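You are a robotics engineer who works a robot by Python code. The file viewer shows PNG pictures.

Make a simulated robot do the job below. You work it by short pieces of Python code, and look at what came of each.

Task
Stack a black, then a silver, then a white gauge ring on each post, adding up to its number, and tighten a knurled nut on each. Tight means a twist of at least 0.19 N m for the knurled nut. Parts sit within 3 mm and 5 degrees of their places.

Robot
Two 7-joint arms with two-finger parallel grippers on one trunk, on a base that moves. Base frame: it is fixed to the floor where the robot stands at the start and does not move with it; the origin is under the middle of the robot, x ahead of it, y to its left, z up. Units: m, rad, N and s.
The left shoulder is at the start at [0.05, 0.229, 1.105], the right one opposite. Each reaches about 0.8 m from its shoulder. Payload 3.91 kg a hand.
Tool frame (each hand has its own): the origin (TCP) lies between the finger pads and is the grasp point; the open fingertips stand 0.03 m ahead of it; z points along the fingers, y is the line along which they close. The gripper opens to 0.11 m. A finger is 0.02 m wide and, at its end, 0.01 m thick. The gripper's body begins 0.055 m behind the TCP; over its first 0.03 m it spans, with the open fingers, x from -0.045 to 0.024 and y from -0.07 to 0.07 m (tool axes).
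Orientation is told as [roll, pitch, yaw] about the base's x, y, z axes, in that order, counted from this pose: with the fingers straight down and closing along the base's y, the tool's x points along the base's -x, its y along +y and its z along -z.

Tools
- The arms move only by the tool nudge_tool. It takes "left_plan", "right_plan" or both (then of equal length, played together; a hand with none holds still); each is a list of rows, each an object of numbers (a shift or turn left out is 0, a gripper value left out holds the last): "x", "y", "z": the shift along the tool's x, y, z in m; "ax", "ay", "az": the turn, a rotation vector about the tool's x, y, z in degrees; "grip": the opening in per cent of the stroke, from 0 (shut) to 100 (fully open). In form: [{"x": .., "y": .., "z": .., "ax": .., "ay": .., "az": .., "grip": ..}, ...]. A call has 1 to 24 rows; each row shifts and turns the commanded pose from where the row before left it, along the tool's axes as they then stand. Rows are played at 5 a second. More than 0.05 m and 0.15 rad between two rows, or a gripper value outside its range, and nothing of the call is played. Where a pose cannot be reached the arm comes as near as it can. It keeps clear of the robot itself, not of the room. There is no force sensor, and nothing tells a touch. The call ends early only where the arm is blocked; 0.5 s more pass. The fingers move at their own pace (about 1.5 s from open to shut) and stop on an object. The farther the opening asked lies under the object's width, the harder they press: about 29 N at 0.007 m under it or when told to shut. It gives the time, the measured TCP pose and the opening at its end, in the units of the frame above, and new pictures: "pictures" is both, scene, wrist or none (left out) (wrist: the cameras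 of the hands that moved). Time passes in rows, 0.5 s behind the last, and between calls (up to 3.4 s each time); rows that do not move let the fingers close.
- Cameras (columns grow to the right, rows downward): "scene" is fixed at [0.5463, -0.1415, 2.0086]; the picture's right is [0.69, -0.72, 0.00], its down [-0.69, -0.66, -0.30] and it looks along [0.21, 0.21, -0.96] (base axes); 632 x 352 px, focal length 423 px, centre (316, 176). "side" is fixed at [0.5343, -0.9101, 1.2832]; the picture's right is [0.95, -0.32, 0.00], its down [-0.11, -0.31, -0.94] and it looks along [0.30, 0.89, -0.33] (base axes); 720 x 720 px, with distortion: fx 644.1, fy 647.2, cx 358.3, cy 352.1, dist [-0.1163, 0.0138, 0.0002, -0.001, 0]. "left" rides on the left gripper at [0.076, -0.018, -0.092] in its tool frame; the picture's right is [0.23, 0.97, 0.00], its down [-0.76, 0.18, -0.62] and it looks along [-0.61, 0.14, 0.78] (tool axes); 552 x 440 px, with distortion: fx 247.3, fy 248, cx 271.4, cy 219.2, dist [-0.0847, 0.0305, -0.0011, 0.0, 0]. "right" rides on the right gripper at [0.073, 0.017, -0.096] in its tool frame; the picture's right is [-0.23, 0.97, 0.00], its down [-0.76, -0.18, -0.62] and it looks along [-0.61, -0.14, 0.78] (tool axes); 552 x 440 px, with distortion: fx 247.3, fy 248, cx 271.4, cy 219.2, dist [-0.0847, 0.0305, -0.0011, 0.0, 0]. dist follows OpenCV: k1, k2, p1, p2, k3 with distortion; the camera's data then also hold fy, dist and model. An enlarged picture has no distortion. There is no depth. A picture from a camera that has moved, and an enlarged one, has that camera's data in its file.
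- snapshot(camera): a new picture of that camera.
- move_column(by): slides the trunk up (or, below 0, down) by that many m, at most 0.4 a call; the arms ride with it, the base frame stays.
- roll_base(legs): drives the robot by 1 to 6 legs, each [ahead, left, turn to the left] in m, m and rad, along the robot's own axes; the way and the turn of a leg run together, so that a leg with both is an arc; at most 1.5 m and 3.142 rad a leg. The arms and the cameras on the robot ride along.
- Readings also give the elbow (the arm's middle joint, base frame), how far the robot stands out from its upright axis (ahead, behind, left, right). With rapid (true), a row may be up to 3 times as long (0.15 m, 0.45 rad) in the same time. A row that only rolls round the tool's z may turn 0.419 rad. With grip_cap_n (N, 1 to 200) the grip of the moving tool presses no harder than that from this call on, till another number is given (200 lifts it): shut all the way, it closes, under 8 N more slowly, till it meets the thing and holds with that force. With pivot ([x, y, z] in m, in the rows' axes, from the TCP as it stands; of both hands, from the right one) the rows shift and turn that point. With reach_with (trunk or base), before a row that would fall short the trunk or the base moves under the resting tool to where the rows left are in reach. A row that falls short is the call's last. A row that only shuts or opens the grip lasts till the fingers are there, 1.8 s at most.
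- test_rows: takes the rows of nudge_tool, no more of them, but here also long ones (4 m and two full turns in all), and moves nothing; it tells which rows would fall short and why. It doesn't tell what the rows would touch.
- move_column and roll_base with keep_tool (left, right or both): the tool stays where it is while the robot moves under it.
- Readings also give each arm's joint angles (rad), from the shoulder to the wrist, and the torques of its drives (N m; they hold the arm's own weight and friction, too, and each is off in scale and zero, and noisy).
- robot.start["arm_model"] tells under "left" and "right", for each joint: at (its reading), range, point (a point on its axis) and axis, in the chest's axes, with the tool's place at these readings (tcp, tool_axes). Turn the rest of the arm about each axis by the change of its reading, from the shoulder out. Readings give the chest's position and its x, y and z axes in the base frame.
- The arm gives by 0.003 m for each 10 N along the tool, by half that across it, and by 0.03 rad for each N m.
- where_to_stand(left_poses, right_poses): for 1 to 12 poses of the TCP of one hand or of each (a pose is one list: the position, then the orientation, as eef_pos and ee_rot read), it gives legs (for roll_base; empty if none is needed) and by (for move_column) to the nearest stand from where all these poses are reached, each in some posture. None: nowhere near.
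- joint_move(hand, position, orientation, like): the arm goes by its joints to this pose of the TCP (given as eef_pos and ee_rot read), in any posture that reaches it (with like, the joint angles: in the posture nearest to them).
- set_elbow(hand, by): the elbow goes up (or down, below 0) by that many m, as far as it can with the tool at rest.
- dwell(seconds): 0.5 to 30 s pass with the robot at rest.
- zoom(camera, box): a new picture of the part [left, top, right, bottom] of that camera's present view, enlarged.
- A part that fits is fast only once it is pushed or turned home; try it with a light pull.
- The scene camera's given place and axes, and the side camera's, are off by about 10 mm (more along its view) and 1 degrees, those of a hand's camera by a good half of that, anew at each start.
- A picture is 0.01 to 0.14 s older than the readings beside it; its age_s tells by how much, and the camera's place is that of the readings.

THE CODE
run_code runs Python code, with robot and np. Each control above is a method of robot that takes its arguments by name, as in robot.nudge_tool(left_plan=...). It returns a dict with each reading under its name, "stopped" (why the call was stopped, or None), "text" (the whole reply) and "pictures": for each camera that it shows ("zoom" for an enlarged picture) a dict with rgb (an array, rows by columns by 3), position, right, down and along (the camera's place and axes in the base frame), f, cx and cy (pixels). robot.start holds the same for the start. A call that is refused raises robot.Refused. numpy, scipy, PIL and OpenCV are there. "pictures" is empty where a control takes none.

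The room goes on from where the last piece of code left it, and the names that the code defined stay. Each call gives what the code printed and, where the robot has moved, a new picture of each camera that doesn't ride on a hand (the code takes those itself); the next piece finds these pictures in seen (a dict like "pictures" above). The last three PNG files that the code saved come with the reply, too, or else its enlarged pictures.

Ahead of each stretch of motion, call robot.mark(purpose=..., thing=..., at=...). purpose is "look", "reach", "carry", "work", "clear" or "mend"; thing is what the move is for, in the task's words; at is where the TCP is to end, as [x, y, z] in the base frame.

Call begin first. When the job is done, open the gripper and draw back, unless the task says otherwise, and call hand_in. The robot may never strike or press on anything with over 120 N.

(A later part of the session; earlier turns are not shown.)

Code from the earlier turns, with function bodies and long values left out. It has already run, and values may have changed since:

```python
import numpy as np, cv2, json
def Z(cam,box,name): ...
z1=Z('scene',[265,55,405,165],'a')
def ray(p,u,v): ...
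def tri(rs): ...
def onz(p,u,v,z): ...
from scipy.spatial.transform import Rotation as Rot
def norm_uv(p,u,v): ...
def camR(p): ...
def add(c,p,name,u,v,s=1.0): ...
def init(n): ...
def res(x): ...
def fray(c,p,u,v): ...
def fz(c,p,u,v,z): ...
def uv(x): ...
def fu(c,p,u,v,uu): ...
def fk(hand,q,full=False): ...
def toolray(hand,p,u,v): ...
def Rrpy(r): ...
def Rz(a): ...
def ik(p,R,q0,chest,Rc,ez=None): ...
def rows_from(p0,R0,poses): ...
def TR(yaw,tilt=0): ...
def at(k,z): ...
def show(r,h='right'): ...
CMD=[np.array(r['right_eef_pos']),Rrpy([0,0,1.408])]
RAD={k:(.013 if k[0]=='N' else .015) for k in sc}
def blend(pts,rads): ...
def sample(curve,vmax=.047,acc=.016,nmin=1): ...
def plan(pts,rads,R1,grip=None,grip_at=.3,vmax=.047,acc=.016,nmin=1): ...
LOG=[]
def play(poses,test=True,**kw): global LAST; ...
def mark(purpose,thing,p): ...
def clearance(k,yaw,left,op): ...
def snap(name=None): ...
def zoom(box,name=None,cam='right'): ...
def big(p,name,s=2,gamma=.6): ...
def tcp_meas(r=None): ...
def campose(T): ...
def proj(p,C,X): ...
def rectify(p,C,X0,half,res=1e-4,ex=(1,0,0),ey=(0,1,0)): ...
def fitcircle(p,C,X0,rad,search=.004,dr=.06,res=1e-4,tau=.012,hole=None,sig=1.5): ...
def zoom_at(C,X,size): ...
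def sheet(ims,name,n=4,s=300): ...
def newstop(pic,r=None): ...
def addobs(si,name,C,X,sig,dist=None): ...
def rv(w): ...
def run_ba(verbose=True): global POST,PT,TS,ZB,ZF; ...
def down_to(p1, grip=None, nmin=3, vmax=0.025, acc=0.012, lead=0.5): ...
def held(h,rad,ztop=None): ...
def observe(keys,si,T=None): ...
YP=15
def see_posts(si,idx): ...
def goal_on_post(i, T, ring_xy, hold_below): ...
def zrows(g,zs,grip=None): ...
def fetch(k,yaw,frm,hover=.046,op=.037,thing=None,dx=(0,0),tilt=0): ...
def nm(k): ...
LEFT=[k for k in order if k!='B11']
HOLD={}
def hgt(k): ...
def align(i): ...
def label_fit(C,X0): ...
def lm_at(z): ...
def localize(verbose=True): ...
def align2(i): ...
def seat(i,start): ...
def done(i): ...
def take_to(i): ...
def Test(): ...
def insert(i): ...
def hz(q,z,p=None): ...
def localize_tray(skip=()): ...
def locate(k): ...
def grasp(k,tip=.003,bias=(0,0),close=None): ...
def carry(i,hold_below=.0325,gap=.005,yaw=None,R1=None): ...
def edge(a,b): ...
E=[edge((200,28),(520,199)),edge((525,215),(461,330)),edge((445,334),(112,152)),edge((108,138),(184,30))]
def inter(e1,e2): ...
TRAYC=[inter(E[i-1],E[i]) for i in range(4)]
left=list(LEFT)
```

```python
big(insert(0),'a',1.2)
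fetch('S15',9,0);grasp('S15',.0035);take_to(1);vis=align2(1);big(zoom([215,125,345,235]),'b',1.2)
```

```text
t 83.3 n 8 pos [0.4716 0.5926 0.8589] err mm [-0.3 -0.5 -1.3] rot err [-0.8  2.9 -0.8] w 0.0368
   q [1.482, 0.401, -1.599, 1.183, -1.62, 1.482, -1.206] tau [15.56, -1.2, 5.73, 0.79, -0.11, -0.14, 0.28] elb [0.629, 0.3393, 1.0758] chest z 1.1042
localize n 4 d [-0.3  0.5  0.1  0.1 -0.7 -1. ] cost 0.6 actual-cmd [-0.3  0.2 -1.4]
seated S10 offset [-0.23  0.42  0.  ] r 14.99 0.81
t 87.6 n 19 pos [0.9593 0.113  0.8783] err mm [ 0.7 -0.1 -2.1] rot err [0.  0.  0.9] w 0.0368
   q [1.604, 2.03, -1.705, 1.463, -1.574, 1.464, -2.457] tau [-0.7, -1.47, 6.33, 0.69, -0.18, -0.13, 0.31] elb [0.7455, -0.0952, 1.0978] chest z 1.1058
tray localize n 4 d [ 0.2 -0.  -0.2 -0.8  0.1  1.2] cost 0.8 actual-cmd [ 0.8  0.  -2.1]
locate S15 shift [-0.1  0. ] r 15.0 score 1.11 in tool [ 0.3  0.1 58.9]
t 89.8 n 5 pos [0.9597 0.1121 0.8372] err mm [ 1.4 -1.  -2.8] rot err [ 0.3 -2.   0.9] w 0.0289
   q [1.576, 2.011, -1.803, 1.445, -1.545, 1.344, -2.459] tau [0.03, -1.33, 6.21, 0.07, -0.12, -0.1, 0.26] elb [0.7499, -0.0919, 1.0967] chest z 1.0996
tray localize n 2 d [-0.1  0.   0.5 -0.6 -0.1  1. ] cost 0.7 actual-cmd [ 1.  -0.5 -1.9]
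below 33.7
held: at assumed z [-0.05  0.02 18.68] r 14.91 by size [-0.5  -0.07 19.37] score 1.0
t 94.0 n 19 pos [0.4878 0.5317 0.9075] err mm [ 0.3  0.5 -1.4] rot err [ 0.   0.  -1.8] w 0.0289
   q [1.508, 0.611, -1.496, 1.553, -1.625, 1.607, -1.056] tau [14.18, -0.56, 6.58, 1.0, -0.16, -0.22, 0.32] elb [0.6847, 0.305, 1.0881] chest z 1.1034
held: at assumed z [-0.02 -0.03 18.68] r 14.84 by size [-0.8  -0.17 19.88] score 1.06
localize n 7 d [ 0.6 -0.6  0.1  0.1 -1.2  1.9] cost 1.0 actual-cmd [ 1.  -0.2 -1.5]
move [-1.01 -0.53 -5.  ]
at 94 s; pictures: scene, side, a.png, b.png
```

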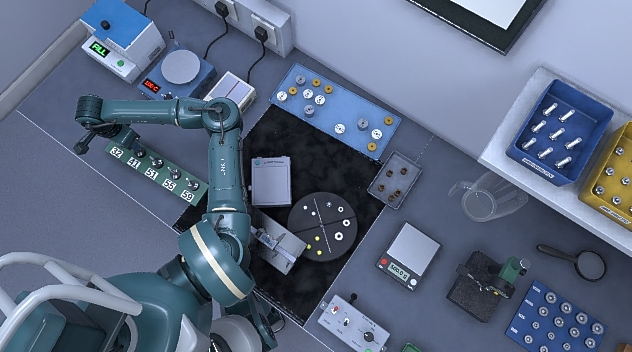

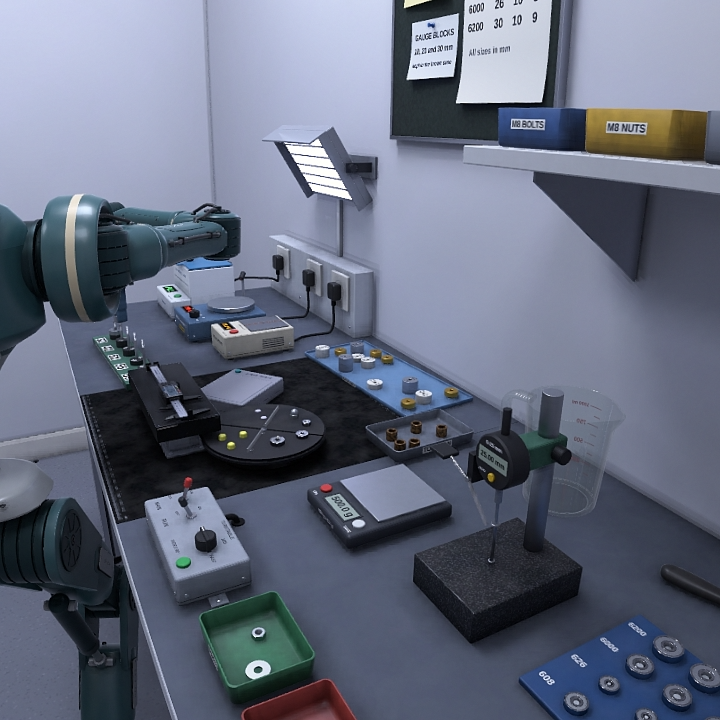

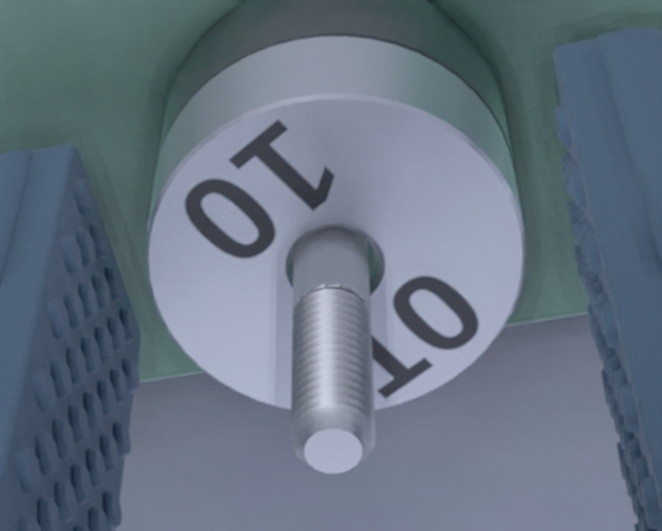

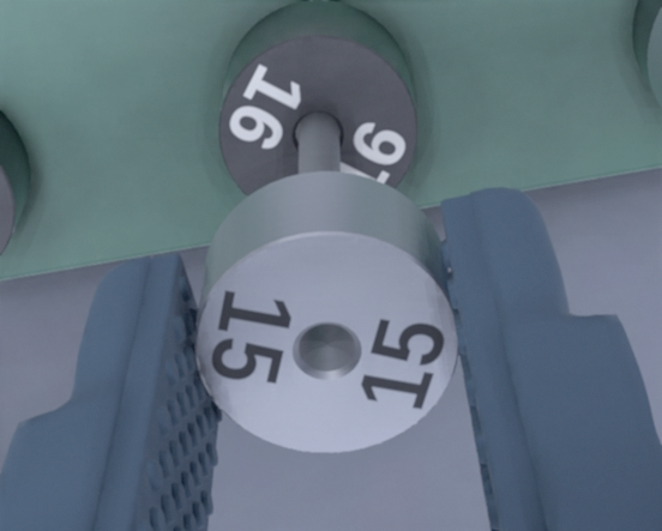

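```python
big(insert(1),'a',1.2)
fetch('S20',9,1);snap('c');grasp('S20',.005);take_to(2);vis=align2(2);big(zoom([215,125,345,235]),'b',1.2)
```

```text
t 95.8 n 8 pos [0.4851 0.5301 0.8656] err mm [-1.4 -0.6 -1. ] rot err [ 0.5 -1.9 -2.8] w 0.0366
   q [1.438, 0.607, -1.529, 1.552, -1.682, 1.532, -1.049] tau [14.63, -1.06, 6.47, 1.09, -0.01, -0.07, 0.27] elb [0.6805, 0.3019, 1.0663] chest z 1.1034
localize n 6 d [ 0.1 -1.3 -0.6  0.9 -0.7  2.1] cost 1.2 actual-cmd [-0.5 -1.6 -1.9]
seated S15 offset [-0.5 -0.2  0. ] r 14.92 0.79
t 99.5 n 16 pos [0.9814 0.3644 0.8782] err mm [ 0.5  1.  -2.2] rot err [5.8 1.9 3.9] w 0.0366
   q [1.433, 1.25, -1.482, 0.768, -1.566, 1.506, -2.377] tau [9.03, 0.98, 4.24, 0.54, -0.19, -0.2, 0.31] elb [0.7851, 0.1363, 1.0867] chest z 1.1012
tray localize n 5 d [-0.6 -0.1  0.3 -0.2 -0.1  0.1] cost 1.1 actual-cmd [-0.1  0.6 -1.7]
locate S20 shift [0.1 0. ] r 14.99 score 1.09 in tool [-0.8 -1.  54.3]
t 101.9 n 5 pos [0.9817 0.3631 0.8388] err mm [ 0.   0.2 -2.3] rot err [ 6.1 -0.   3.9] w 0.0293
   q [1.333, 1.223, -1.485, 0.724, -1.517, 1.415, -2.4] tau [9.41, 1.44, 4.3, 0.24, 0.0, -0.14, 0.27] elb [0.7796, 0.1411, 1.0757] chest z 1.1012
tray localize n 3 d [ 0.3 -0.4  0.6 -0.2  0.1 -0.5] cost 0.7 actual-cmd [ 0.5 -0.2 -1.5]
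below 35.2
held: at assumed z [-0.24 -0.01 15.19] r 14.76 by size [-1.43 -0.23 16.96] score 1.08
t 105.6 n 16 pos [0.5008 0.4683 0.9192] err mm [-1.1 -0.6 -1.2] rot err [2.8 4.9 1.2] w 0.0294
   q [1.534, 0.791, -1.501, 1.843, -1.585, 1.614, -0.944] tau [13.03, -0.76, 6.61, 0.42, -0.05, -0.1, 0.24] elb [0.7202, 0.2617, 1.0922] chest z 1.1024
held: at assumed z [ 0.09 -0.   15.19] r 14.89 by size [-0.45 -0.1  15.99] score 1.08
localize n 9 d [ 1.2 -0.8 -1.1 -1.  -1.3  0.1] cost 1.3 actual-cmd [ 0.7 -1.1 -2.6]
move [-0.3   0.27 -3.93]
at 106 s; pictures: scene, side, a.png, c.png, b.png
```

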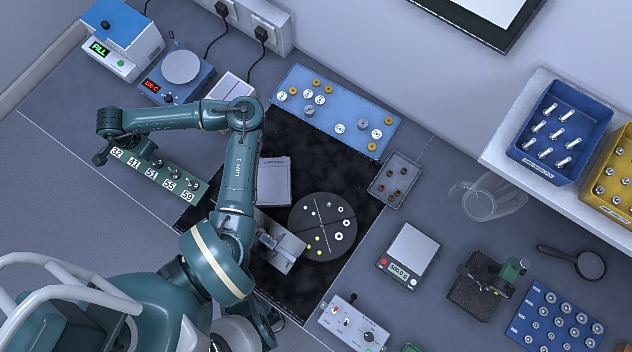

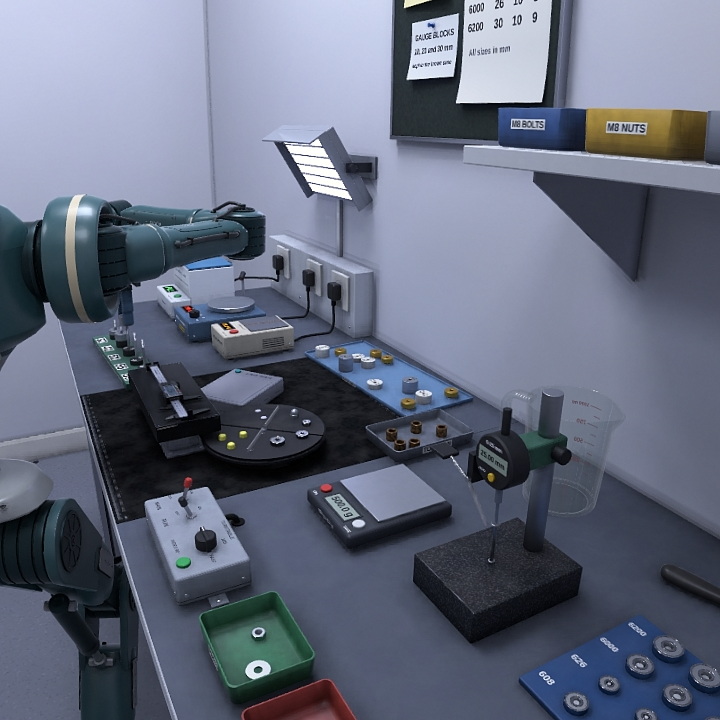

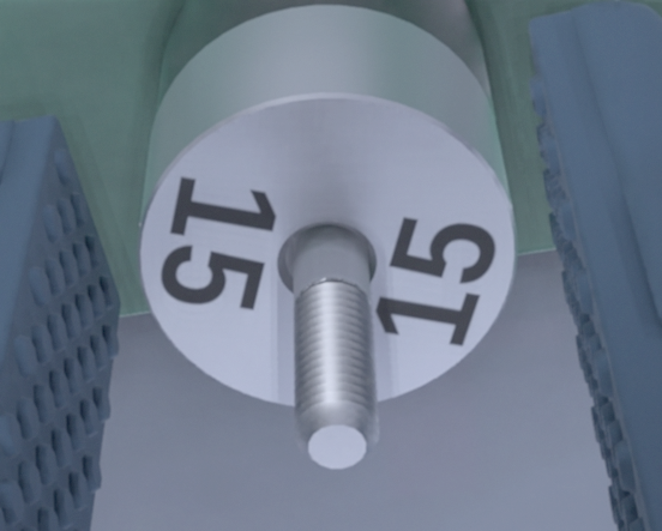

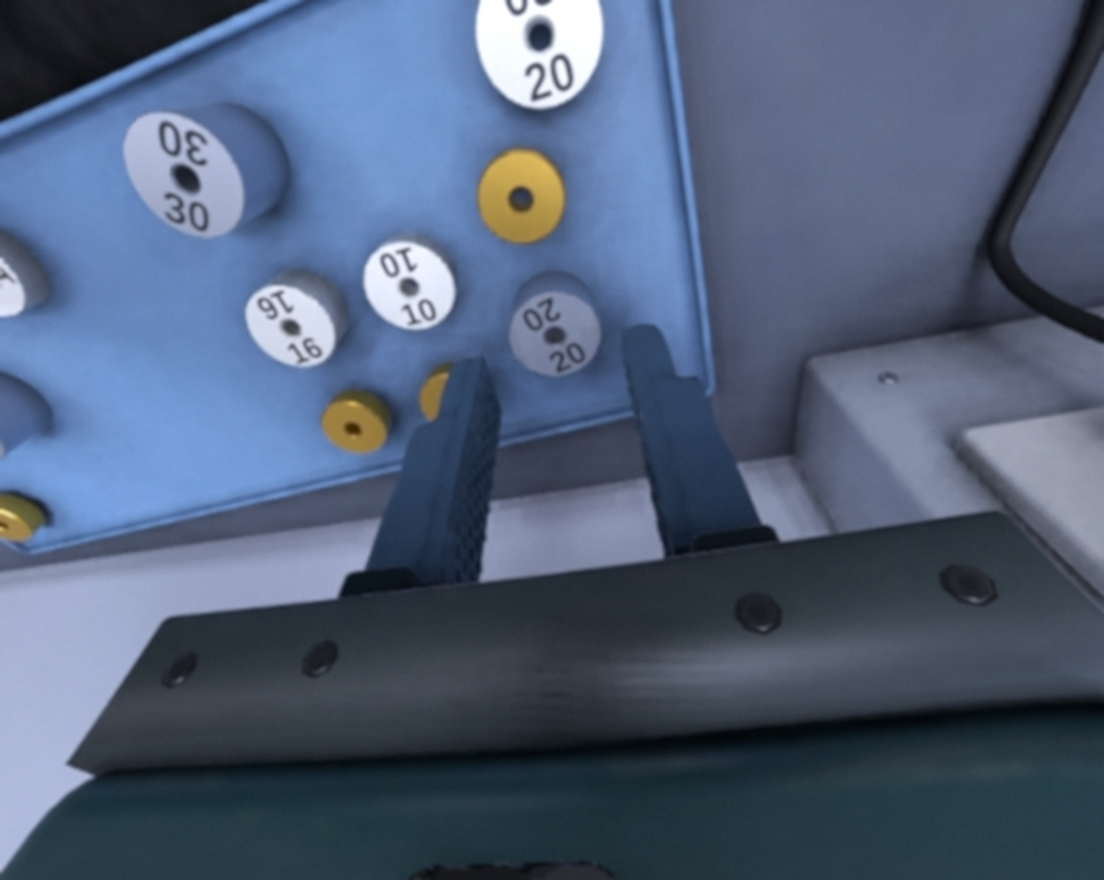

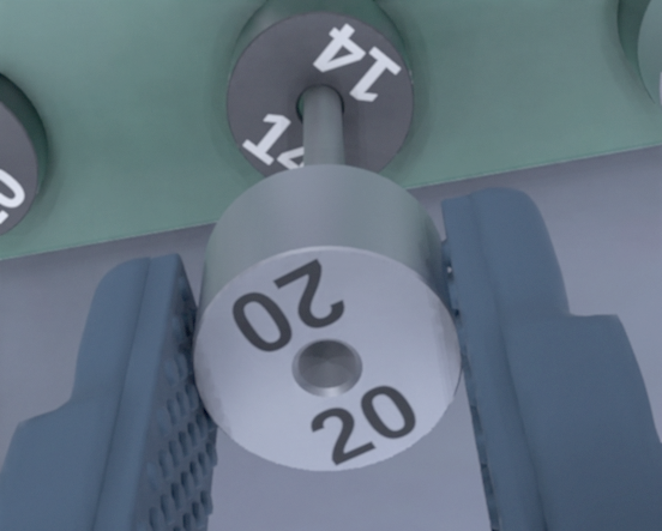

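```python
big(insert(2),'a',1.2)
fetch('S25',9,2);grasp('S25',.007);take_to(3);vis=align2(3);big(zoom([215,125,345,235]),'b',1.2)
```

```text
t 107.6 n 9 pos [0.5024 0.4682 0.8651] err mm [ 0.8 -1.  -2.1] rot err [2.8 4.9 1.2] w 0.0371
   q [1.436, 0.787, -1.55, 1.829, -1.681, 1.518, -0.949] tau [12.41, -0.41, 6.25, 1.21, -0.08, -0.15, 0.28] elb [0.7222, 0.2622, 1.0721] chest z 1.1024
localize n 5 d [ 0.4 -0.2 -1.1 -1.  -1.   0.1] cost 0.7 actual-cmd [ 1.1 -0.7 -3.1]
seated S20 offset [-0.02  0.28  0.  ] r 14.85 0.75
t 111.6 n 18 pos [1.005  0.1285 0.8787] err mm [ 0.3  1.7 -1.7] rot err [2.3 4.4 2.9] w 0.0371
   q [1.487, 1.874, -1.632, 1.185, -1.489, 1.452, -2.588] tau [0.77, 0.25, 5.74, 0.18, -0.17, -0.21, 0.32] elb [0.7687, -0.0561, 1.0992] chest z 1.0978
tray localize n 4 d [ 0.3 -0.4 -0.2 -0.4 -0.1  0.7] cost 0.5 actual-cmd [ 0.7  0.7 -1.9]
locate S25 shift [ 0.  -0.5] r 15.0 score 1.08 in tool [ 0.  -1.3 49.1]
t 113.4 n 5 pos [1.0042 0.1261 0.8416] err mm [-0.4  0.5 -1.7] rot err [0.5 3.1 2.9] w 0.0292
   q [1.47, 1.848, -1.78, 1.162, -1.415, 1.304, -2.602] tau [1.29, 0.44, 5.29, -0.46, -0.06, -0.09, 0.27] elb [0.7701, -0.0457, 1.1105] chest z 1.1054
tray localize n 3 d [ 0.3 -0.7 -0.1 -0.2 -0.2  0.5] cost 0.5 actual-cmd [ 0.3 -0.3 -1.9]
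below 37.1
held: at assumed z [-0.89  0.02 12.07] r 14.77 by size [-2.03 -0.2  13.69] score 1.08
t 117.2 n 17 pos [0.5151 0.4059 0.9234] err mm [-0.9 -0.6 -2.9] rot err [1.4 2.4 0.2] w 0.0292
   q [1.463, 0.955, -1.412, 2.093, -1.592, 1.658, -0.862] tau [10.93, -0.3, 6.15, 1.05, -0.11, -0.16, 0.23] elb [0.7492, 0.2222, 1.0868] chest z 1.105
held: at assumed z [-0.82 -0.02 12.07] r 14.71 by size [-2.25 -0.28 14.12] score 1.07
localize n 7 d [ 0.4  0.3 -0.7  0.3  0.4  0.4] cost 0.6 actual-cmd [ 0.1  0.1 -3.2]
move [ 0.08 -0.89 -3.35]
at 117 s; pictures: scene, side, a.png, b.png
```

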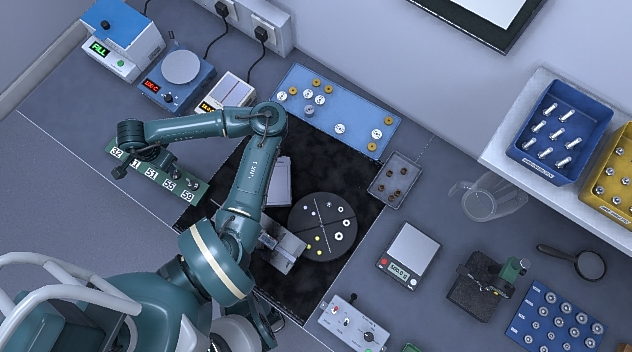

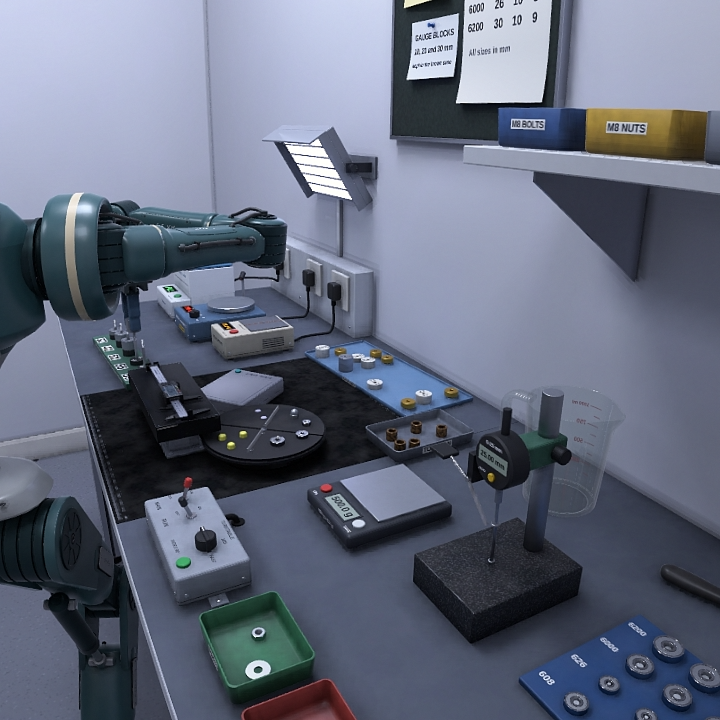

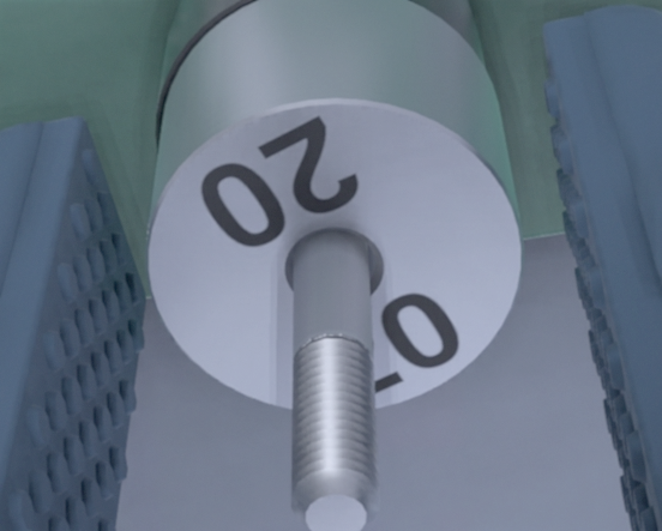

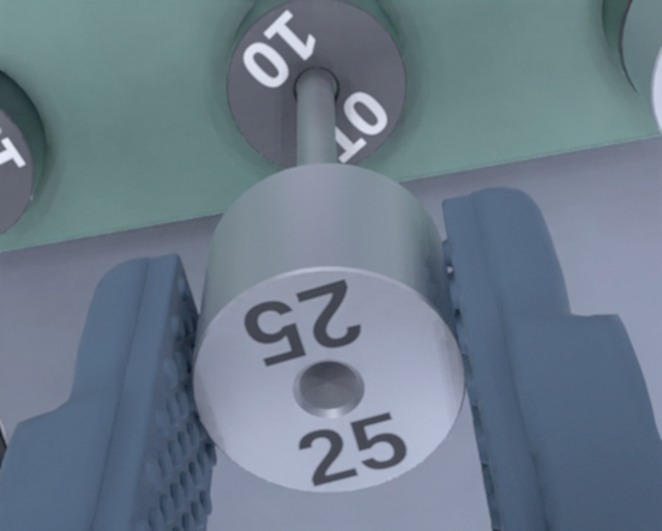

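```python
big(insert(3),'a',1.2)
fetch('S30',9,3,hover=.05);grasp('S30',.008);take_to(4);vis=align2(4);big(zoom([215,125,345,235]),'b',1.2)
```

```text
t 119.5 n 10 pos [0.5154 0.4052 0.8636] err mm [-0.7 -0.4 -2.1] rot err [3.9 1.  0.2] w 0.0372
   q [1.388, 0.96, -1.522, 2.091, -1.716, 1.531, -0.862] tau [10.54, 0.02, 5.92, 1.15, -0.01, -0.1, 0.27] elb [0.7494, 0.214, 1.0685] chest z 1.1017
localize n 4 d [ 0.2 -1.7 -0.9 -0.3 -0.6  0.2] cost 1.4 actual-cmd [-0.  -1.9 -2.9]
seated S25 offset [-0.31 -0.44  0.  ] r 14.87 0.73
t 122.8 n 14 pos [0.9253 0.2688 0.882 ] err mm [ 1.4 -1.  -2.4] rot err [5.1 5.9 7.9] w 0.0372
   q [1.286, 1.681, -1.422, 1.417, -1.513, 1.442, -2.159] tau [4.58, 2.71, 6.11, -0.2, -0.18, -0.22, 0.26] elb [0.7862, 0.0054, 1.1121] chest z 1.1018
tray localize n 4 d [ 1.3 -0.8  0.5 -1.1 -0.4 -0.4] cost 1.8 actual-cmd [ 2.4 -1.3 -1.6]
locate S30 shift [ 0.1 -0.3] r 15.02 score 1.12 in tool [ 1.2  1.1 48.4]
t 124.6 n 5 pos [0.9237 0.2712 0.8413] err mm [ 1.4  0.3 -2.7] rot err [0.  0.  5.9] w 0.0293
   q [1.22, 1.649, -1.484, 1.403, -1.497, 1.318, -2.15] tau [5.06, 2.92, 6.05, 0.22, -0.19, -0.08, 0.33] elb [0.7855, 0.0165, 1.1063] chest z 1.1018
tray localize n 3 d [ 0.6  0.1  0.7 -0.6 -0.1  0.8] cost 0.8 actual-cmd [ 1.7  0.3 -1.7]
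below 37.9
held: at assumed z [-0.22  0.01  7.94] r 14.98 by size [-0.33 -0.02  8.11] score 1.08
t 127.8 n 14 pos [0.5326 0.3431 0.9282] err mm [ 1.4 -1.4 -3. ] rot err [-0.6  6.1  0.2] w 0.0292
   q [1.353, 1.134, -1.265, 2.32, -1.564, 1.705, -0.826] tau [8.29, -0.02, 5.33, 0.51, -0.2, -0.24, 0.31] elb [0.7761, 0.1673, 1.0756] chest z 1.1019
held: at assumed z [-0.42 -0.09  7.94] r 14.71 by size [-1.86 -0.37  9.94] score 1.08
localize n 5 d [ 1.1 -0.5 -0.9 -1.1 -1.2  2.2] cost 1.7 actual-cmd [ 2.1 -1.3 -3.4]
move [-2.13  0.62 -3.06]
at 128 s; pictures: scene, side, a.png, b.png
```

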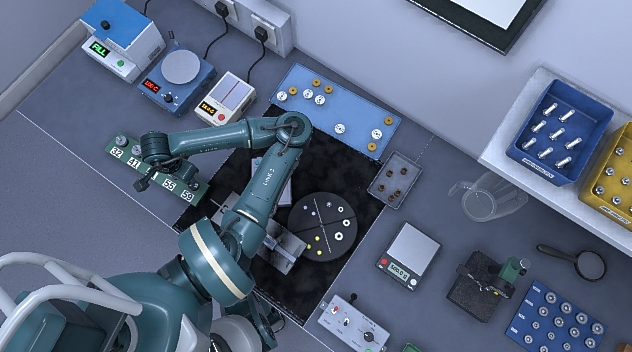

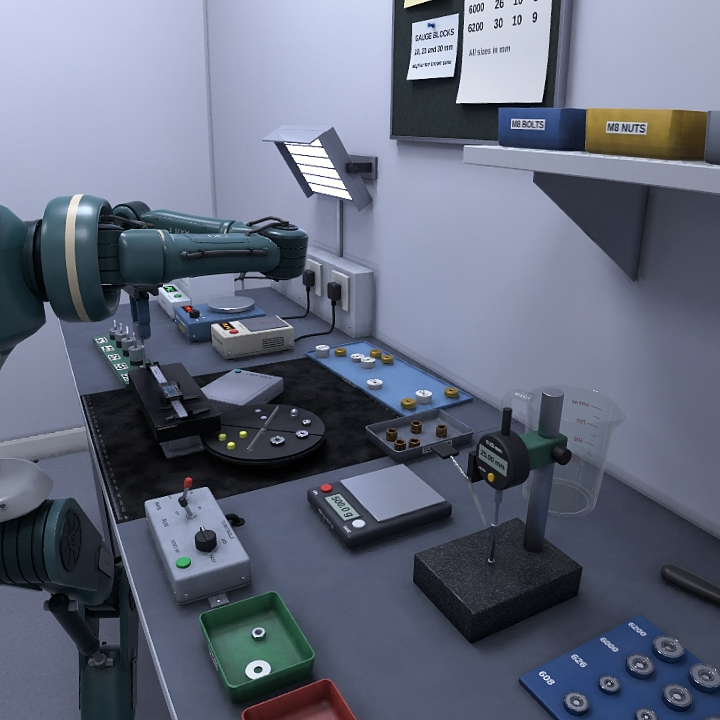

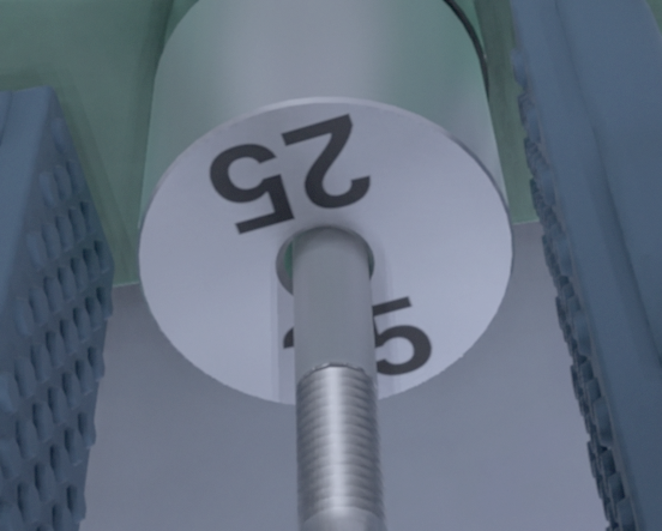

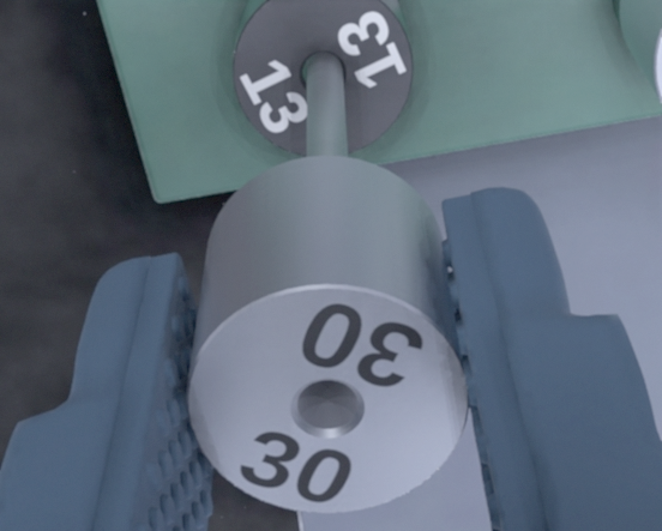

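```python
OFF=np.array([.001,-.0005,-.0024])
def Test():
    pm,Rm=tcp_meas()
    return (pm*.6+.4*(CMD[0]+OFF)),Rm
def carry(i,hold_below=.0325,gap=.005,yaw=None,R1=None):
    p0=CMD[0].copy();tgt=POST[i].copy();tgt[2]+=gap+hold_below;tgt-=[.0008,-.0006,-.0026]
    if 'ring' in HOLD: tgt[:2]-=(TR(YP if yaw is None else yaw)@np.r_[HOLD['ring'][:2],0])[:2]
    zc=max(.95,tgt[2]+.03);d=tgt-p0;d[2]=0;d/=np.linalg.norm(d)
    a=p0.copy();a[2]=zc-.015;m=tgt.copy();m[2]=zc+.012
    return plan([a,m,tgt],[(.065,.12),(.10,m[2]-tgt[2]-.004)],TR(YP if yaw is None else yaw) if R1 is None else R1,acc=.014),tgt
big(insert(4),'a',1.2)
fetch('W11',9,4,hover=.04);grasp('W11',.003);take_to(0);vis=align2(0);big(zoom([215,125,345,235]),'b',1.2)
```

```text
t 129.0 n 4 pos [0.5305 0.3439 0.9198] err mm [ 1.4 -1.2 -2.3] rot err [1.  0.3 1.2] w 0.0292
   q [1.333, 1.126, -1.279, 2.321, -1.593, 1.695, -0.815] tau [8.75, -0.91, 4.98, 1.31, 0.3, -0.37, 0.31] elb [0.7727, 0.1699, 1.0726] chest z 1.1019
held: at assumed z [-0.42 -0.09  7.94] r 14.72 by size [-1.83 -0.35  9.89] score 1.07
localize n 5 d [ 0.8 -0.9 -0.8 -1.4  0.3  0. ] cost 1.1 actual-cmd [ 2.  -1.8 -3.1]
move [-0.07  0.45  5.7 ]
t 130.5 n 6 pos [0.5294 0.3435 0.8645] err mm [ 0.4 -2.1 -5. ] rot err [ 0.3 -1.   2.2] w 0.0374
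   q [1.213, 1.119, -1.356, 2.306, -1.758, 1.593, -0.827] tau [8.22, 1.14, 5.25, 1.55, -0.03, -0.18, 0.26] elb [0.7747, 0.1668, 1.0503] chest z 1.1019
localize n 3 d [-0.5 -0.2 -0.3 -1.4 -0.8  0.9] cost 1.3 actual-cmd [ 0.2 -1.6 -4.2]
seated S30 offset [-0.2   0.19  0.  ] r 14.9 0.75
t 133.8 n 14 pos [0.9496 0.1655 0.8725] err mm [ 0.8 -1.5 -1.9] rot err [ 3.3  4.6 -0.1] w 0.0374
   q [1.292, 1.916, -1.541, 1.468, -1.445, 1.349, -2.353] tau [1.05, 2.83, 6.18, 0.05, -0.18, -0.19, 0.3] elb [0.7623, -0.0622, 1.1258] chest z 1.1007
tray localize n 6 d [ 0.1 -0.9 -0.3 -2.2 -0.   0.3] cost 1.7 actual-cmd [ 1.  -2.  -2.4]
locate W11 shift [0.1 0.1] r 15.05 score 1.16 in tool [-0.3  2.  56.6]
t 135.7 n 4 pos [0.9473 0.1686 0.8385] err mm [-1.2 -0.5 -1.3] rot err [ 1.3  4.3 -0.1] w 0.029
   q [1.264, 1.878, -1.627, 1.449, -1.426, 1.239, -2.347] tau [1.73, 2.79, 5.77, -0.38, -0.08, -0.11, 0.28] elb [0.7685, -0.051, 1.122] chest z 1.1007
tray localize n 2 d [ 0.1  0.2 -0.6 -0.3  0.1  0.7] cost 0.4 actual-cmd [-0.2 -0.3 -2.3]
below 33.1
held: at assumed z [-0.93  0.07 22.11] r 15.0 by size [-0.95  0.07 22.15] score 1.0
t 139.9 n 19 pos [0.4711 0.5904 0.8975] err mm [-0.  -2.8 -3. ] rot err [5.  4.5 2.2] w 0.029
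   q [1.433, 0.408, -1.37, 1.22, -1.74, 1.66, -1.203] tau [15.53, -1.63, 5.79, 1.2, -0.15, -0.21, 0.24] elb [0.6294, 0.3372, 1.0649] chest z 1.0998
held: at assumed z [-0.91 -0.1  22.11] r 14.98 by size [-1.03 -0.12 22.29] score 0.96
localize n 5 d [ 0.2 -0.9  0.3 -1.1 -1.3 -0.2] cost 1.2 actual-cmd [ 0.6 -2.8 -2.4]
move [ 0.28  2.27 -5.21]
at 140 s; pictures: scene, side, a.png, b.png
```

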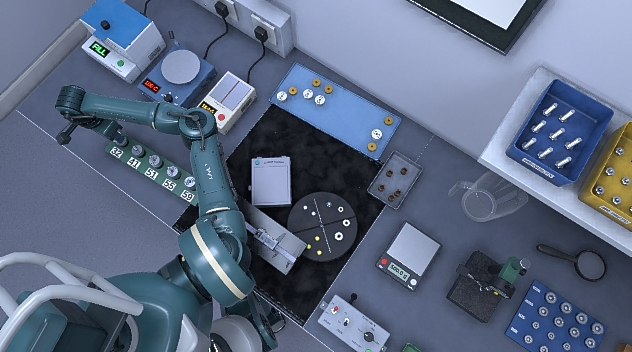

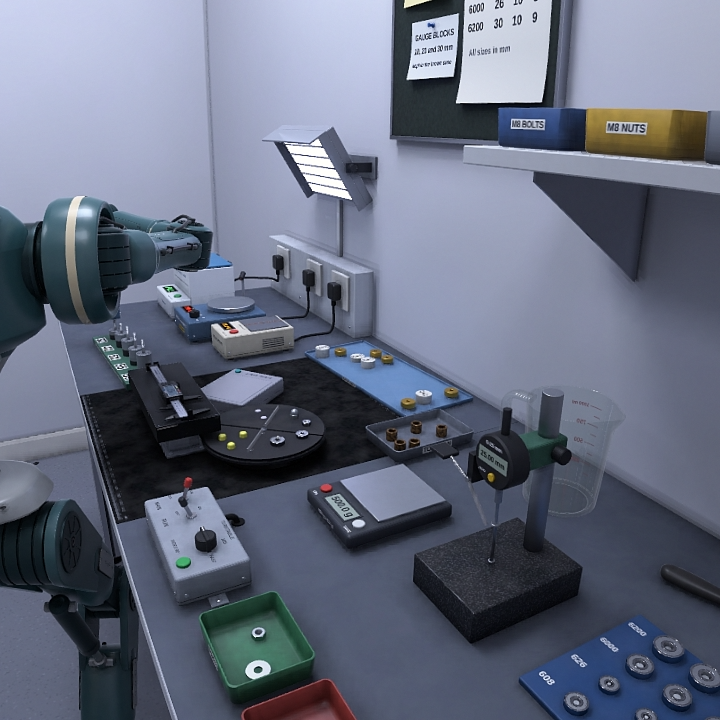

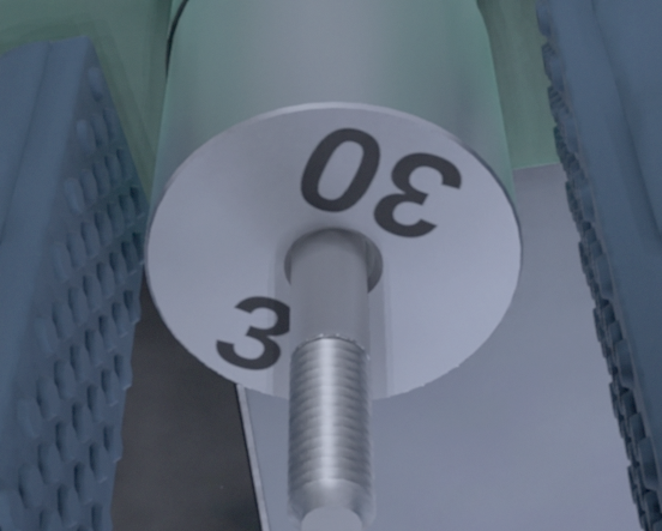

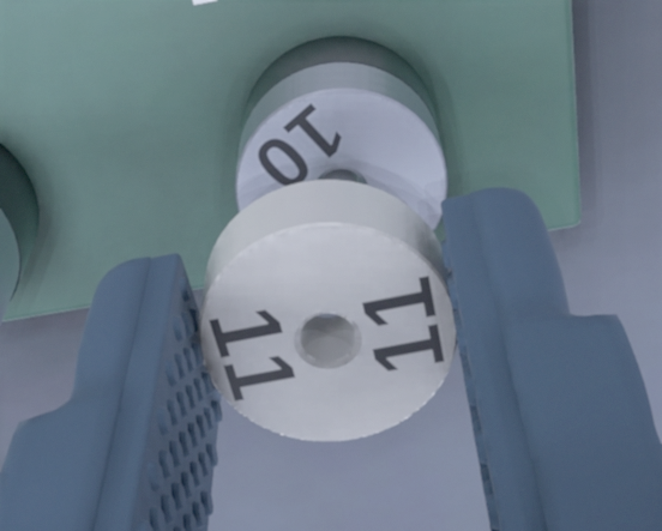

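```python
big(insert(0),'a',1.2)
def resync(n=5):
    global OFF
    L=LOG[-n:];dp=np.mean([np.array(r['right_eef_pos'])-p for p,R,r in L[-3:]],0);dw=np.mean([Rot.from_matrix(Rrpy(r['right_ee_rot'])@R.T).as_rotvec() for p,R,r in L],0)
    print('resync',np.round(dp*1000,1),np.round(dw*1000,1));CMD[0]=CMD[0]+dp;CMD[1]=rv(dw)@CMD[1];OFF=np.zeros(3);LOG.clear()
resync(10)
def carry(i,hold_below=.0325,gap=.005,yaw=None,R1=None):
    p0=CMD[0].copy();tgt=POST[i].copy();tgt[2]+=gap+hold_below+.0004
    if 'ring' in HOLD: tgt[:2]-=(TR(YP if yaw is None else yaw)@np.r_[HOLD['ring'][:2],0])[:2]
    zc=max(.948,tgt[2]+.03);d=tgt-p0;d[2]=0;d/=np.linalg.norm(d)
    a=p0.copy();a[2]=zc-.015;m=tgt.copy();m[2]=zc+.012
    return plan([a,m,tgt],[(.065,.12),(.10,m[2]-tgt[2]-.004)],TR(YP if yaw is None else yaw) if R1 is None else R1,acc=.014),tgt
print([ (y,np.round(clearance('W10',y,LEFT,.037)[0]*1000,1)) for y in (-44,-41,-39,-36)])
fetch('W10',-39,0,hover=.036);snap('c');grasp('W10',.003);take_to(1);vis=align2(1);big(zoom([215,125,345,235]),'b',1.2)
```

```text
t 140.9 n 4 pos [0.4717 0.5935 0.8864] err mm [ 0.3 -2.  -2.8] rot err [-2.2  0.4  1.2] w 0.029
   q [1.417, 0.4, -1.379, 1.199, -1.749, 1.641, -1.215] tau [16.22, -0.52, 5.94, 1.24, -0.34, -0.39, 0.28] elb [0.6298, 0.3357, 1.0591] chest z 1.0997
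held: at assumed z [-0.92 -0.09 22.11] r 14.96 by size [-1.1  -0.12 22.4 ] score 0.91
localize n 5 d [-0.1 -0.9 -0.4  1.  -0.3  0.3] cost 0.6 actual-cmd [ 0.5 -2.2 -3.1]
move [ 0.05 -0.44  6.68]
t 142.1 n 4 pos [0.4713 0.594  0.8704] err mm [-0.1 -1.  -2.2] rot err [-0.3  1.   1.2] w 0.0369
   q [1.393, 0.394, -1.391, 1.187, -1.765, 1.609, -1.222] tau [15.45, -0.62, 5.6, 1.79, -0.13, -0.22, 0.31] elb [0.6292, 0.3358, 1.0521] chest z 1.0998
localize n 4 d [-0.1  0.1 -0.8  1.2 -0.6  0.5] cost 0.6 actual-cmd [ 0.2 -0.7 -3. ]
seated W11 offset [-0.21  0.45  0.  ] r 15.01 0.84
resync [ 0.1 -1.9 -2.7] [1.3 2.6 2.2]
[(-44, np.float64(5.7)), (-41, np.float64(6.9)), (-39, np.float64(7.7)), (-36, np.float64(6.7))]
t 145.7 n 16 pos [0.9664 0.3174 0.8729] err mm [1.4 1.4 2.5] rot err [-0.1  1.4 -2.3] w 0.0369
   q [1.218, 1.447, -1.293, 1.061, -1.573, 1.489, -1.44] tau [7.1, 3.34, 5.39, 0.71, -0.18, -0.23, 0.33] elb [0.795, 0.0743, 1.0896] chest z 1.1022
tray localize n 1 d [ 0.5 -0.4  0.1 -0.1 -0.1 -0.1] cost 0.3 actual-cmd [1.4 0.4 1.6]
locate W10 shift [0.1 0.3] r 14.93 score 1.16 in tool [ 0.4 -0.5 57.6]
t 147.7 n 4 pos [0.9638 0.3164 0.8366] err mm [-0.6  0.5  0.9] rot err [-0.8  0.6 -2.3] w 0.0293
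   q [1.143, 1.429, -1.323, 1.044, -1.534, 1.391, -1.443] tau [7.25, 4.18, 5.31, 0.09, -0.12, -0.14, 0.28] elb [0.7918, 0.0784, 1.0799] chest z 1.1022
tray localize n 1 d [ 1.   0.3  0.1  0.1 -0.1 -0.2] cost 0.7 actual-cmd [0.7 0.6 0.6]
below 32.0
held: at assumed z [-0.59  0.1  21.98] r 14.82 by size [-1.47 -0.07 23.36] score 1.05
t 151.6 n 17 pos [0.4884 0.53   0.9053] err mm [ 1.4 -0.2 -0.8] rot err [-1.4 -2.4 -1.8] w 0.0293
   q [1.396, 0.597, -1.339, 1.555, -1.721, 1.703, -1.061] tau [13.8, -0.47, 6.37, 1.5, -0.13, -0.24, 0.29] elb [0.6795, 0.3032, 1.0617] chest z 1.102
held: at assumed z [-0.54  0.09 21.98] r 14.82 by size [-1.43 -0.07 23.37] score 0.99
localize n 6 d [ 0.4 -0.1  0.   0.1 -0.7  0.3] cost 0.3 actual-cmd [ 1.2 -0.2 -0.5]
move [-1.26  0.25 -4.93]
at 152 s; pictures: scene, side, a.png, c.png, b.png
```

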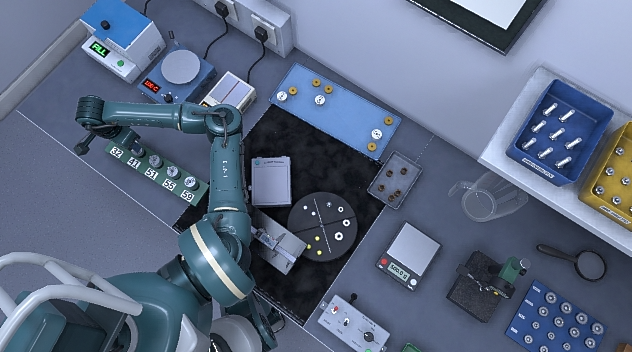

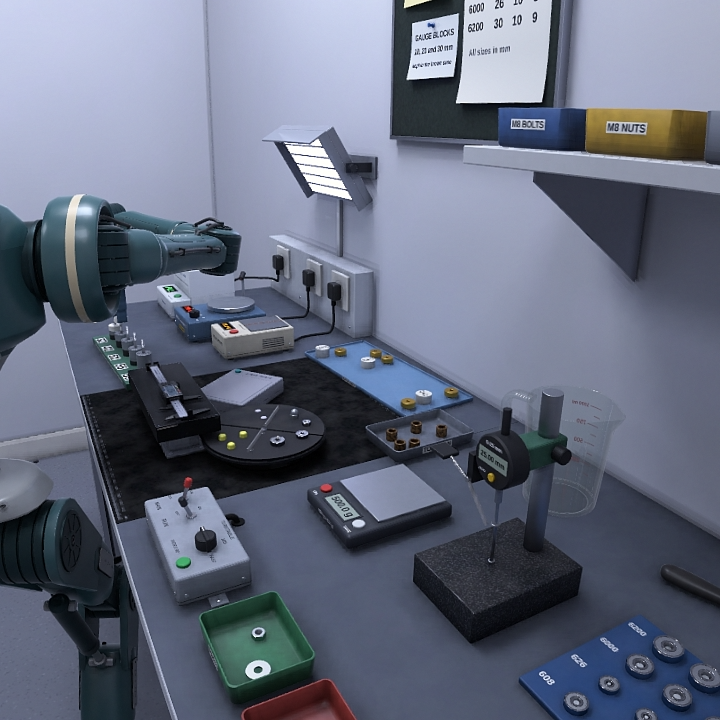

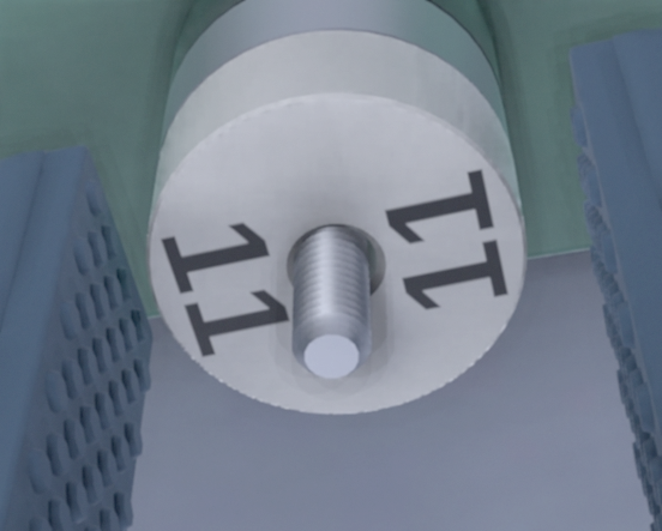

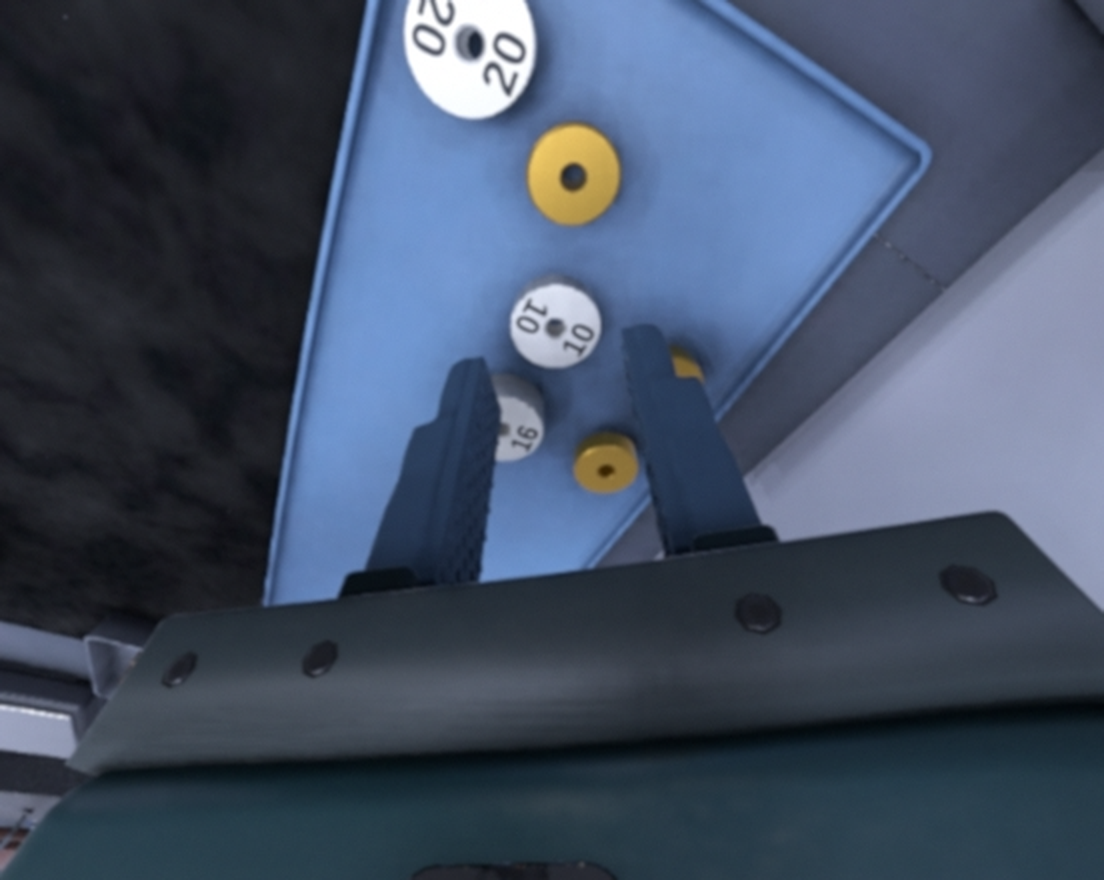

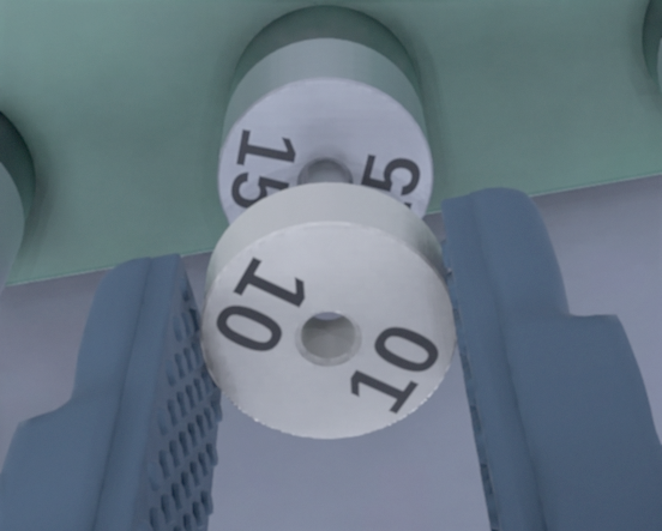

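```python
big(insert(1),'a',1.2)
fetch('W17',6,1,hover=.04);grasp('W17',.005);take_to(2);vis=align2(2);big(zoom([215,125,345,235]),'b',1.2)
```

```text
t 153.5 n 8 pos [0.4845 0.531  0.8793] err mm [-1.2  0.5  0.4] rot err [ 2.9  0.8 -2.8] w 0.0373
   q [1.353, 0.592, -1.36, 1.545, -1.756, 1.651, -1.065] tau [13.61, -0.42, 6.16, 1.8, -0.08, -0.2, 0.28] elb [0.6794, 0.2999, 1.0475] chest z 1.1019
localize n 7 d [ 0.3  0.8 -0.2 -0.9 -0.5  0.8] cost 0.6 actual-cmd [-0.5  1.1  0.1]
seated W10 offset [-0.2   0.41  0.  ] r 14.97 0.84
t 157.7 n 19 pos [1.01   0.0757 0.8753] err mm [ 0.3 -0.   0.9] rot err [ 3.2 -1.7  5.3] w 0.0373
   q [1.335, 1.962, -1.62, 1.178, -1.381, 1.358, -2.648] tau [-0.11, 2.5, 5.56, -0.33, -0.14, -0.2, 0.32] elb [0.7588, -0.0729, 1.1252] chest z 1.1023
tray localize n 1 d [ 1.  -0.3  0.2 -0.1 -0.2  0.1] cost 0.7 actual-cmd [ 1.2 -0.4  0.8]
locate W17 shift [-0.  0.] r 14.98 score 1.17 in tool [ 0.6  0.3 53.8]
t 159.8 n 5 pos [1.0086 0.0782 0.8407] err mm [-0.5  2.1  2.1] rot err [ 3.4 -3.7  3.3] w 0.0291
   q [1.395, 1.932, -1.77, 1.162, -1.361, 1.262, -2.648] tau [-0.08, 1.24, 5.23, -0.82, -0.07, -0.13, 0.28] elb [0.7598, -0.0683, 1.1184] chest z 1.104
tray localize n 1 d [ 0.7 -0.3  0.2 -0.1 -0.   0.1] cost 0.5 actual-cmd [0.4 1.  1.5]
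below 35.7
held: at assumed z [-0.58  0.04 18.73] r 14.89 by size [-1.14 -0.06 19.58] score 1.07
t 164.0 n 19 pos [0.5013 0.4692 0.9214] err mm [-0.3  1.3  1.5] rot err [-0.3  5.1  1.2] w 0.0291
   q [1.358, 0.761, -1.281, 1.834, -1.682, 1.744, -0.955] tau [12.54, -0.2, 6.43, 1.52, -0.14, -0.2, 0.28] elb [0.7163, 0.2656, 1.0606] chest z 1.104
held: at assumed z [-0.54  0.01 18.73] r 14.9 by size [-1.02 -0.08 19.46] score 0.99
localize n 9 d [ 0.   1.1 -1.3  0.9 -1.6  0.6] cost 1.6 actual-cmd [-0.2  1.9 -0.4]
move [ 0.33 -1.83 -4.97]
at 164 s; pictures: scene, side, a.png, b.png
```

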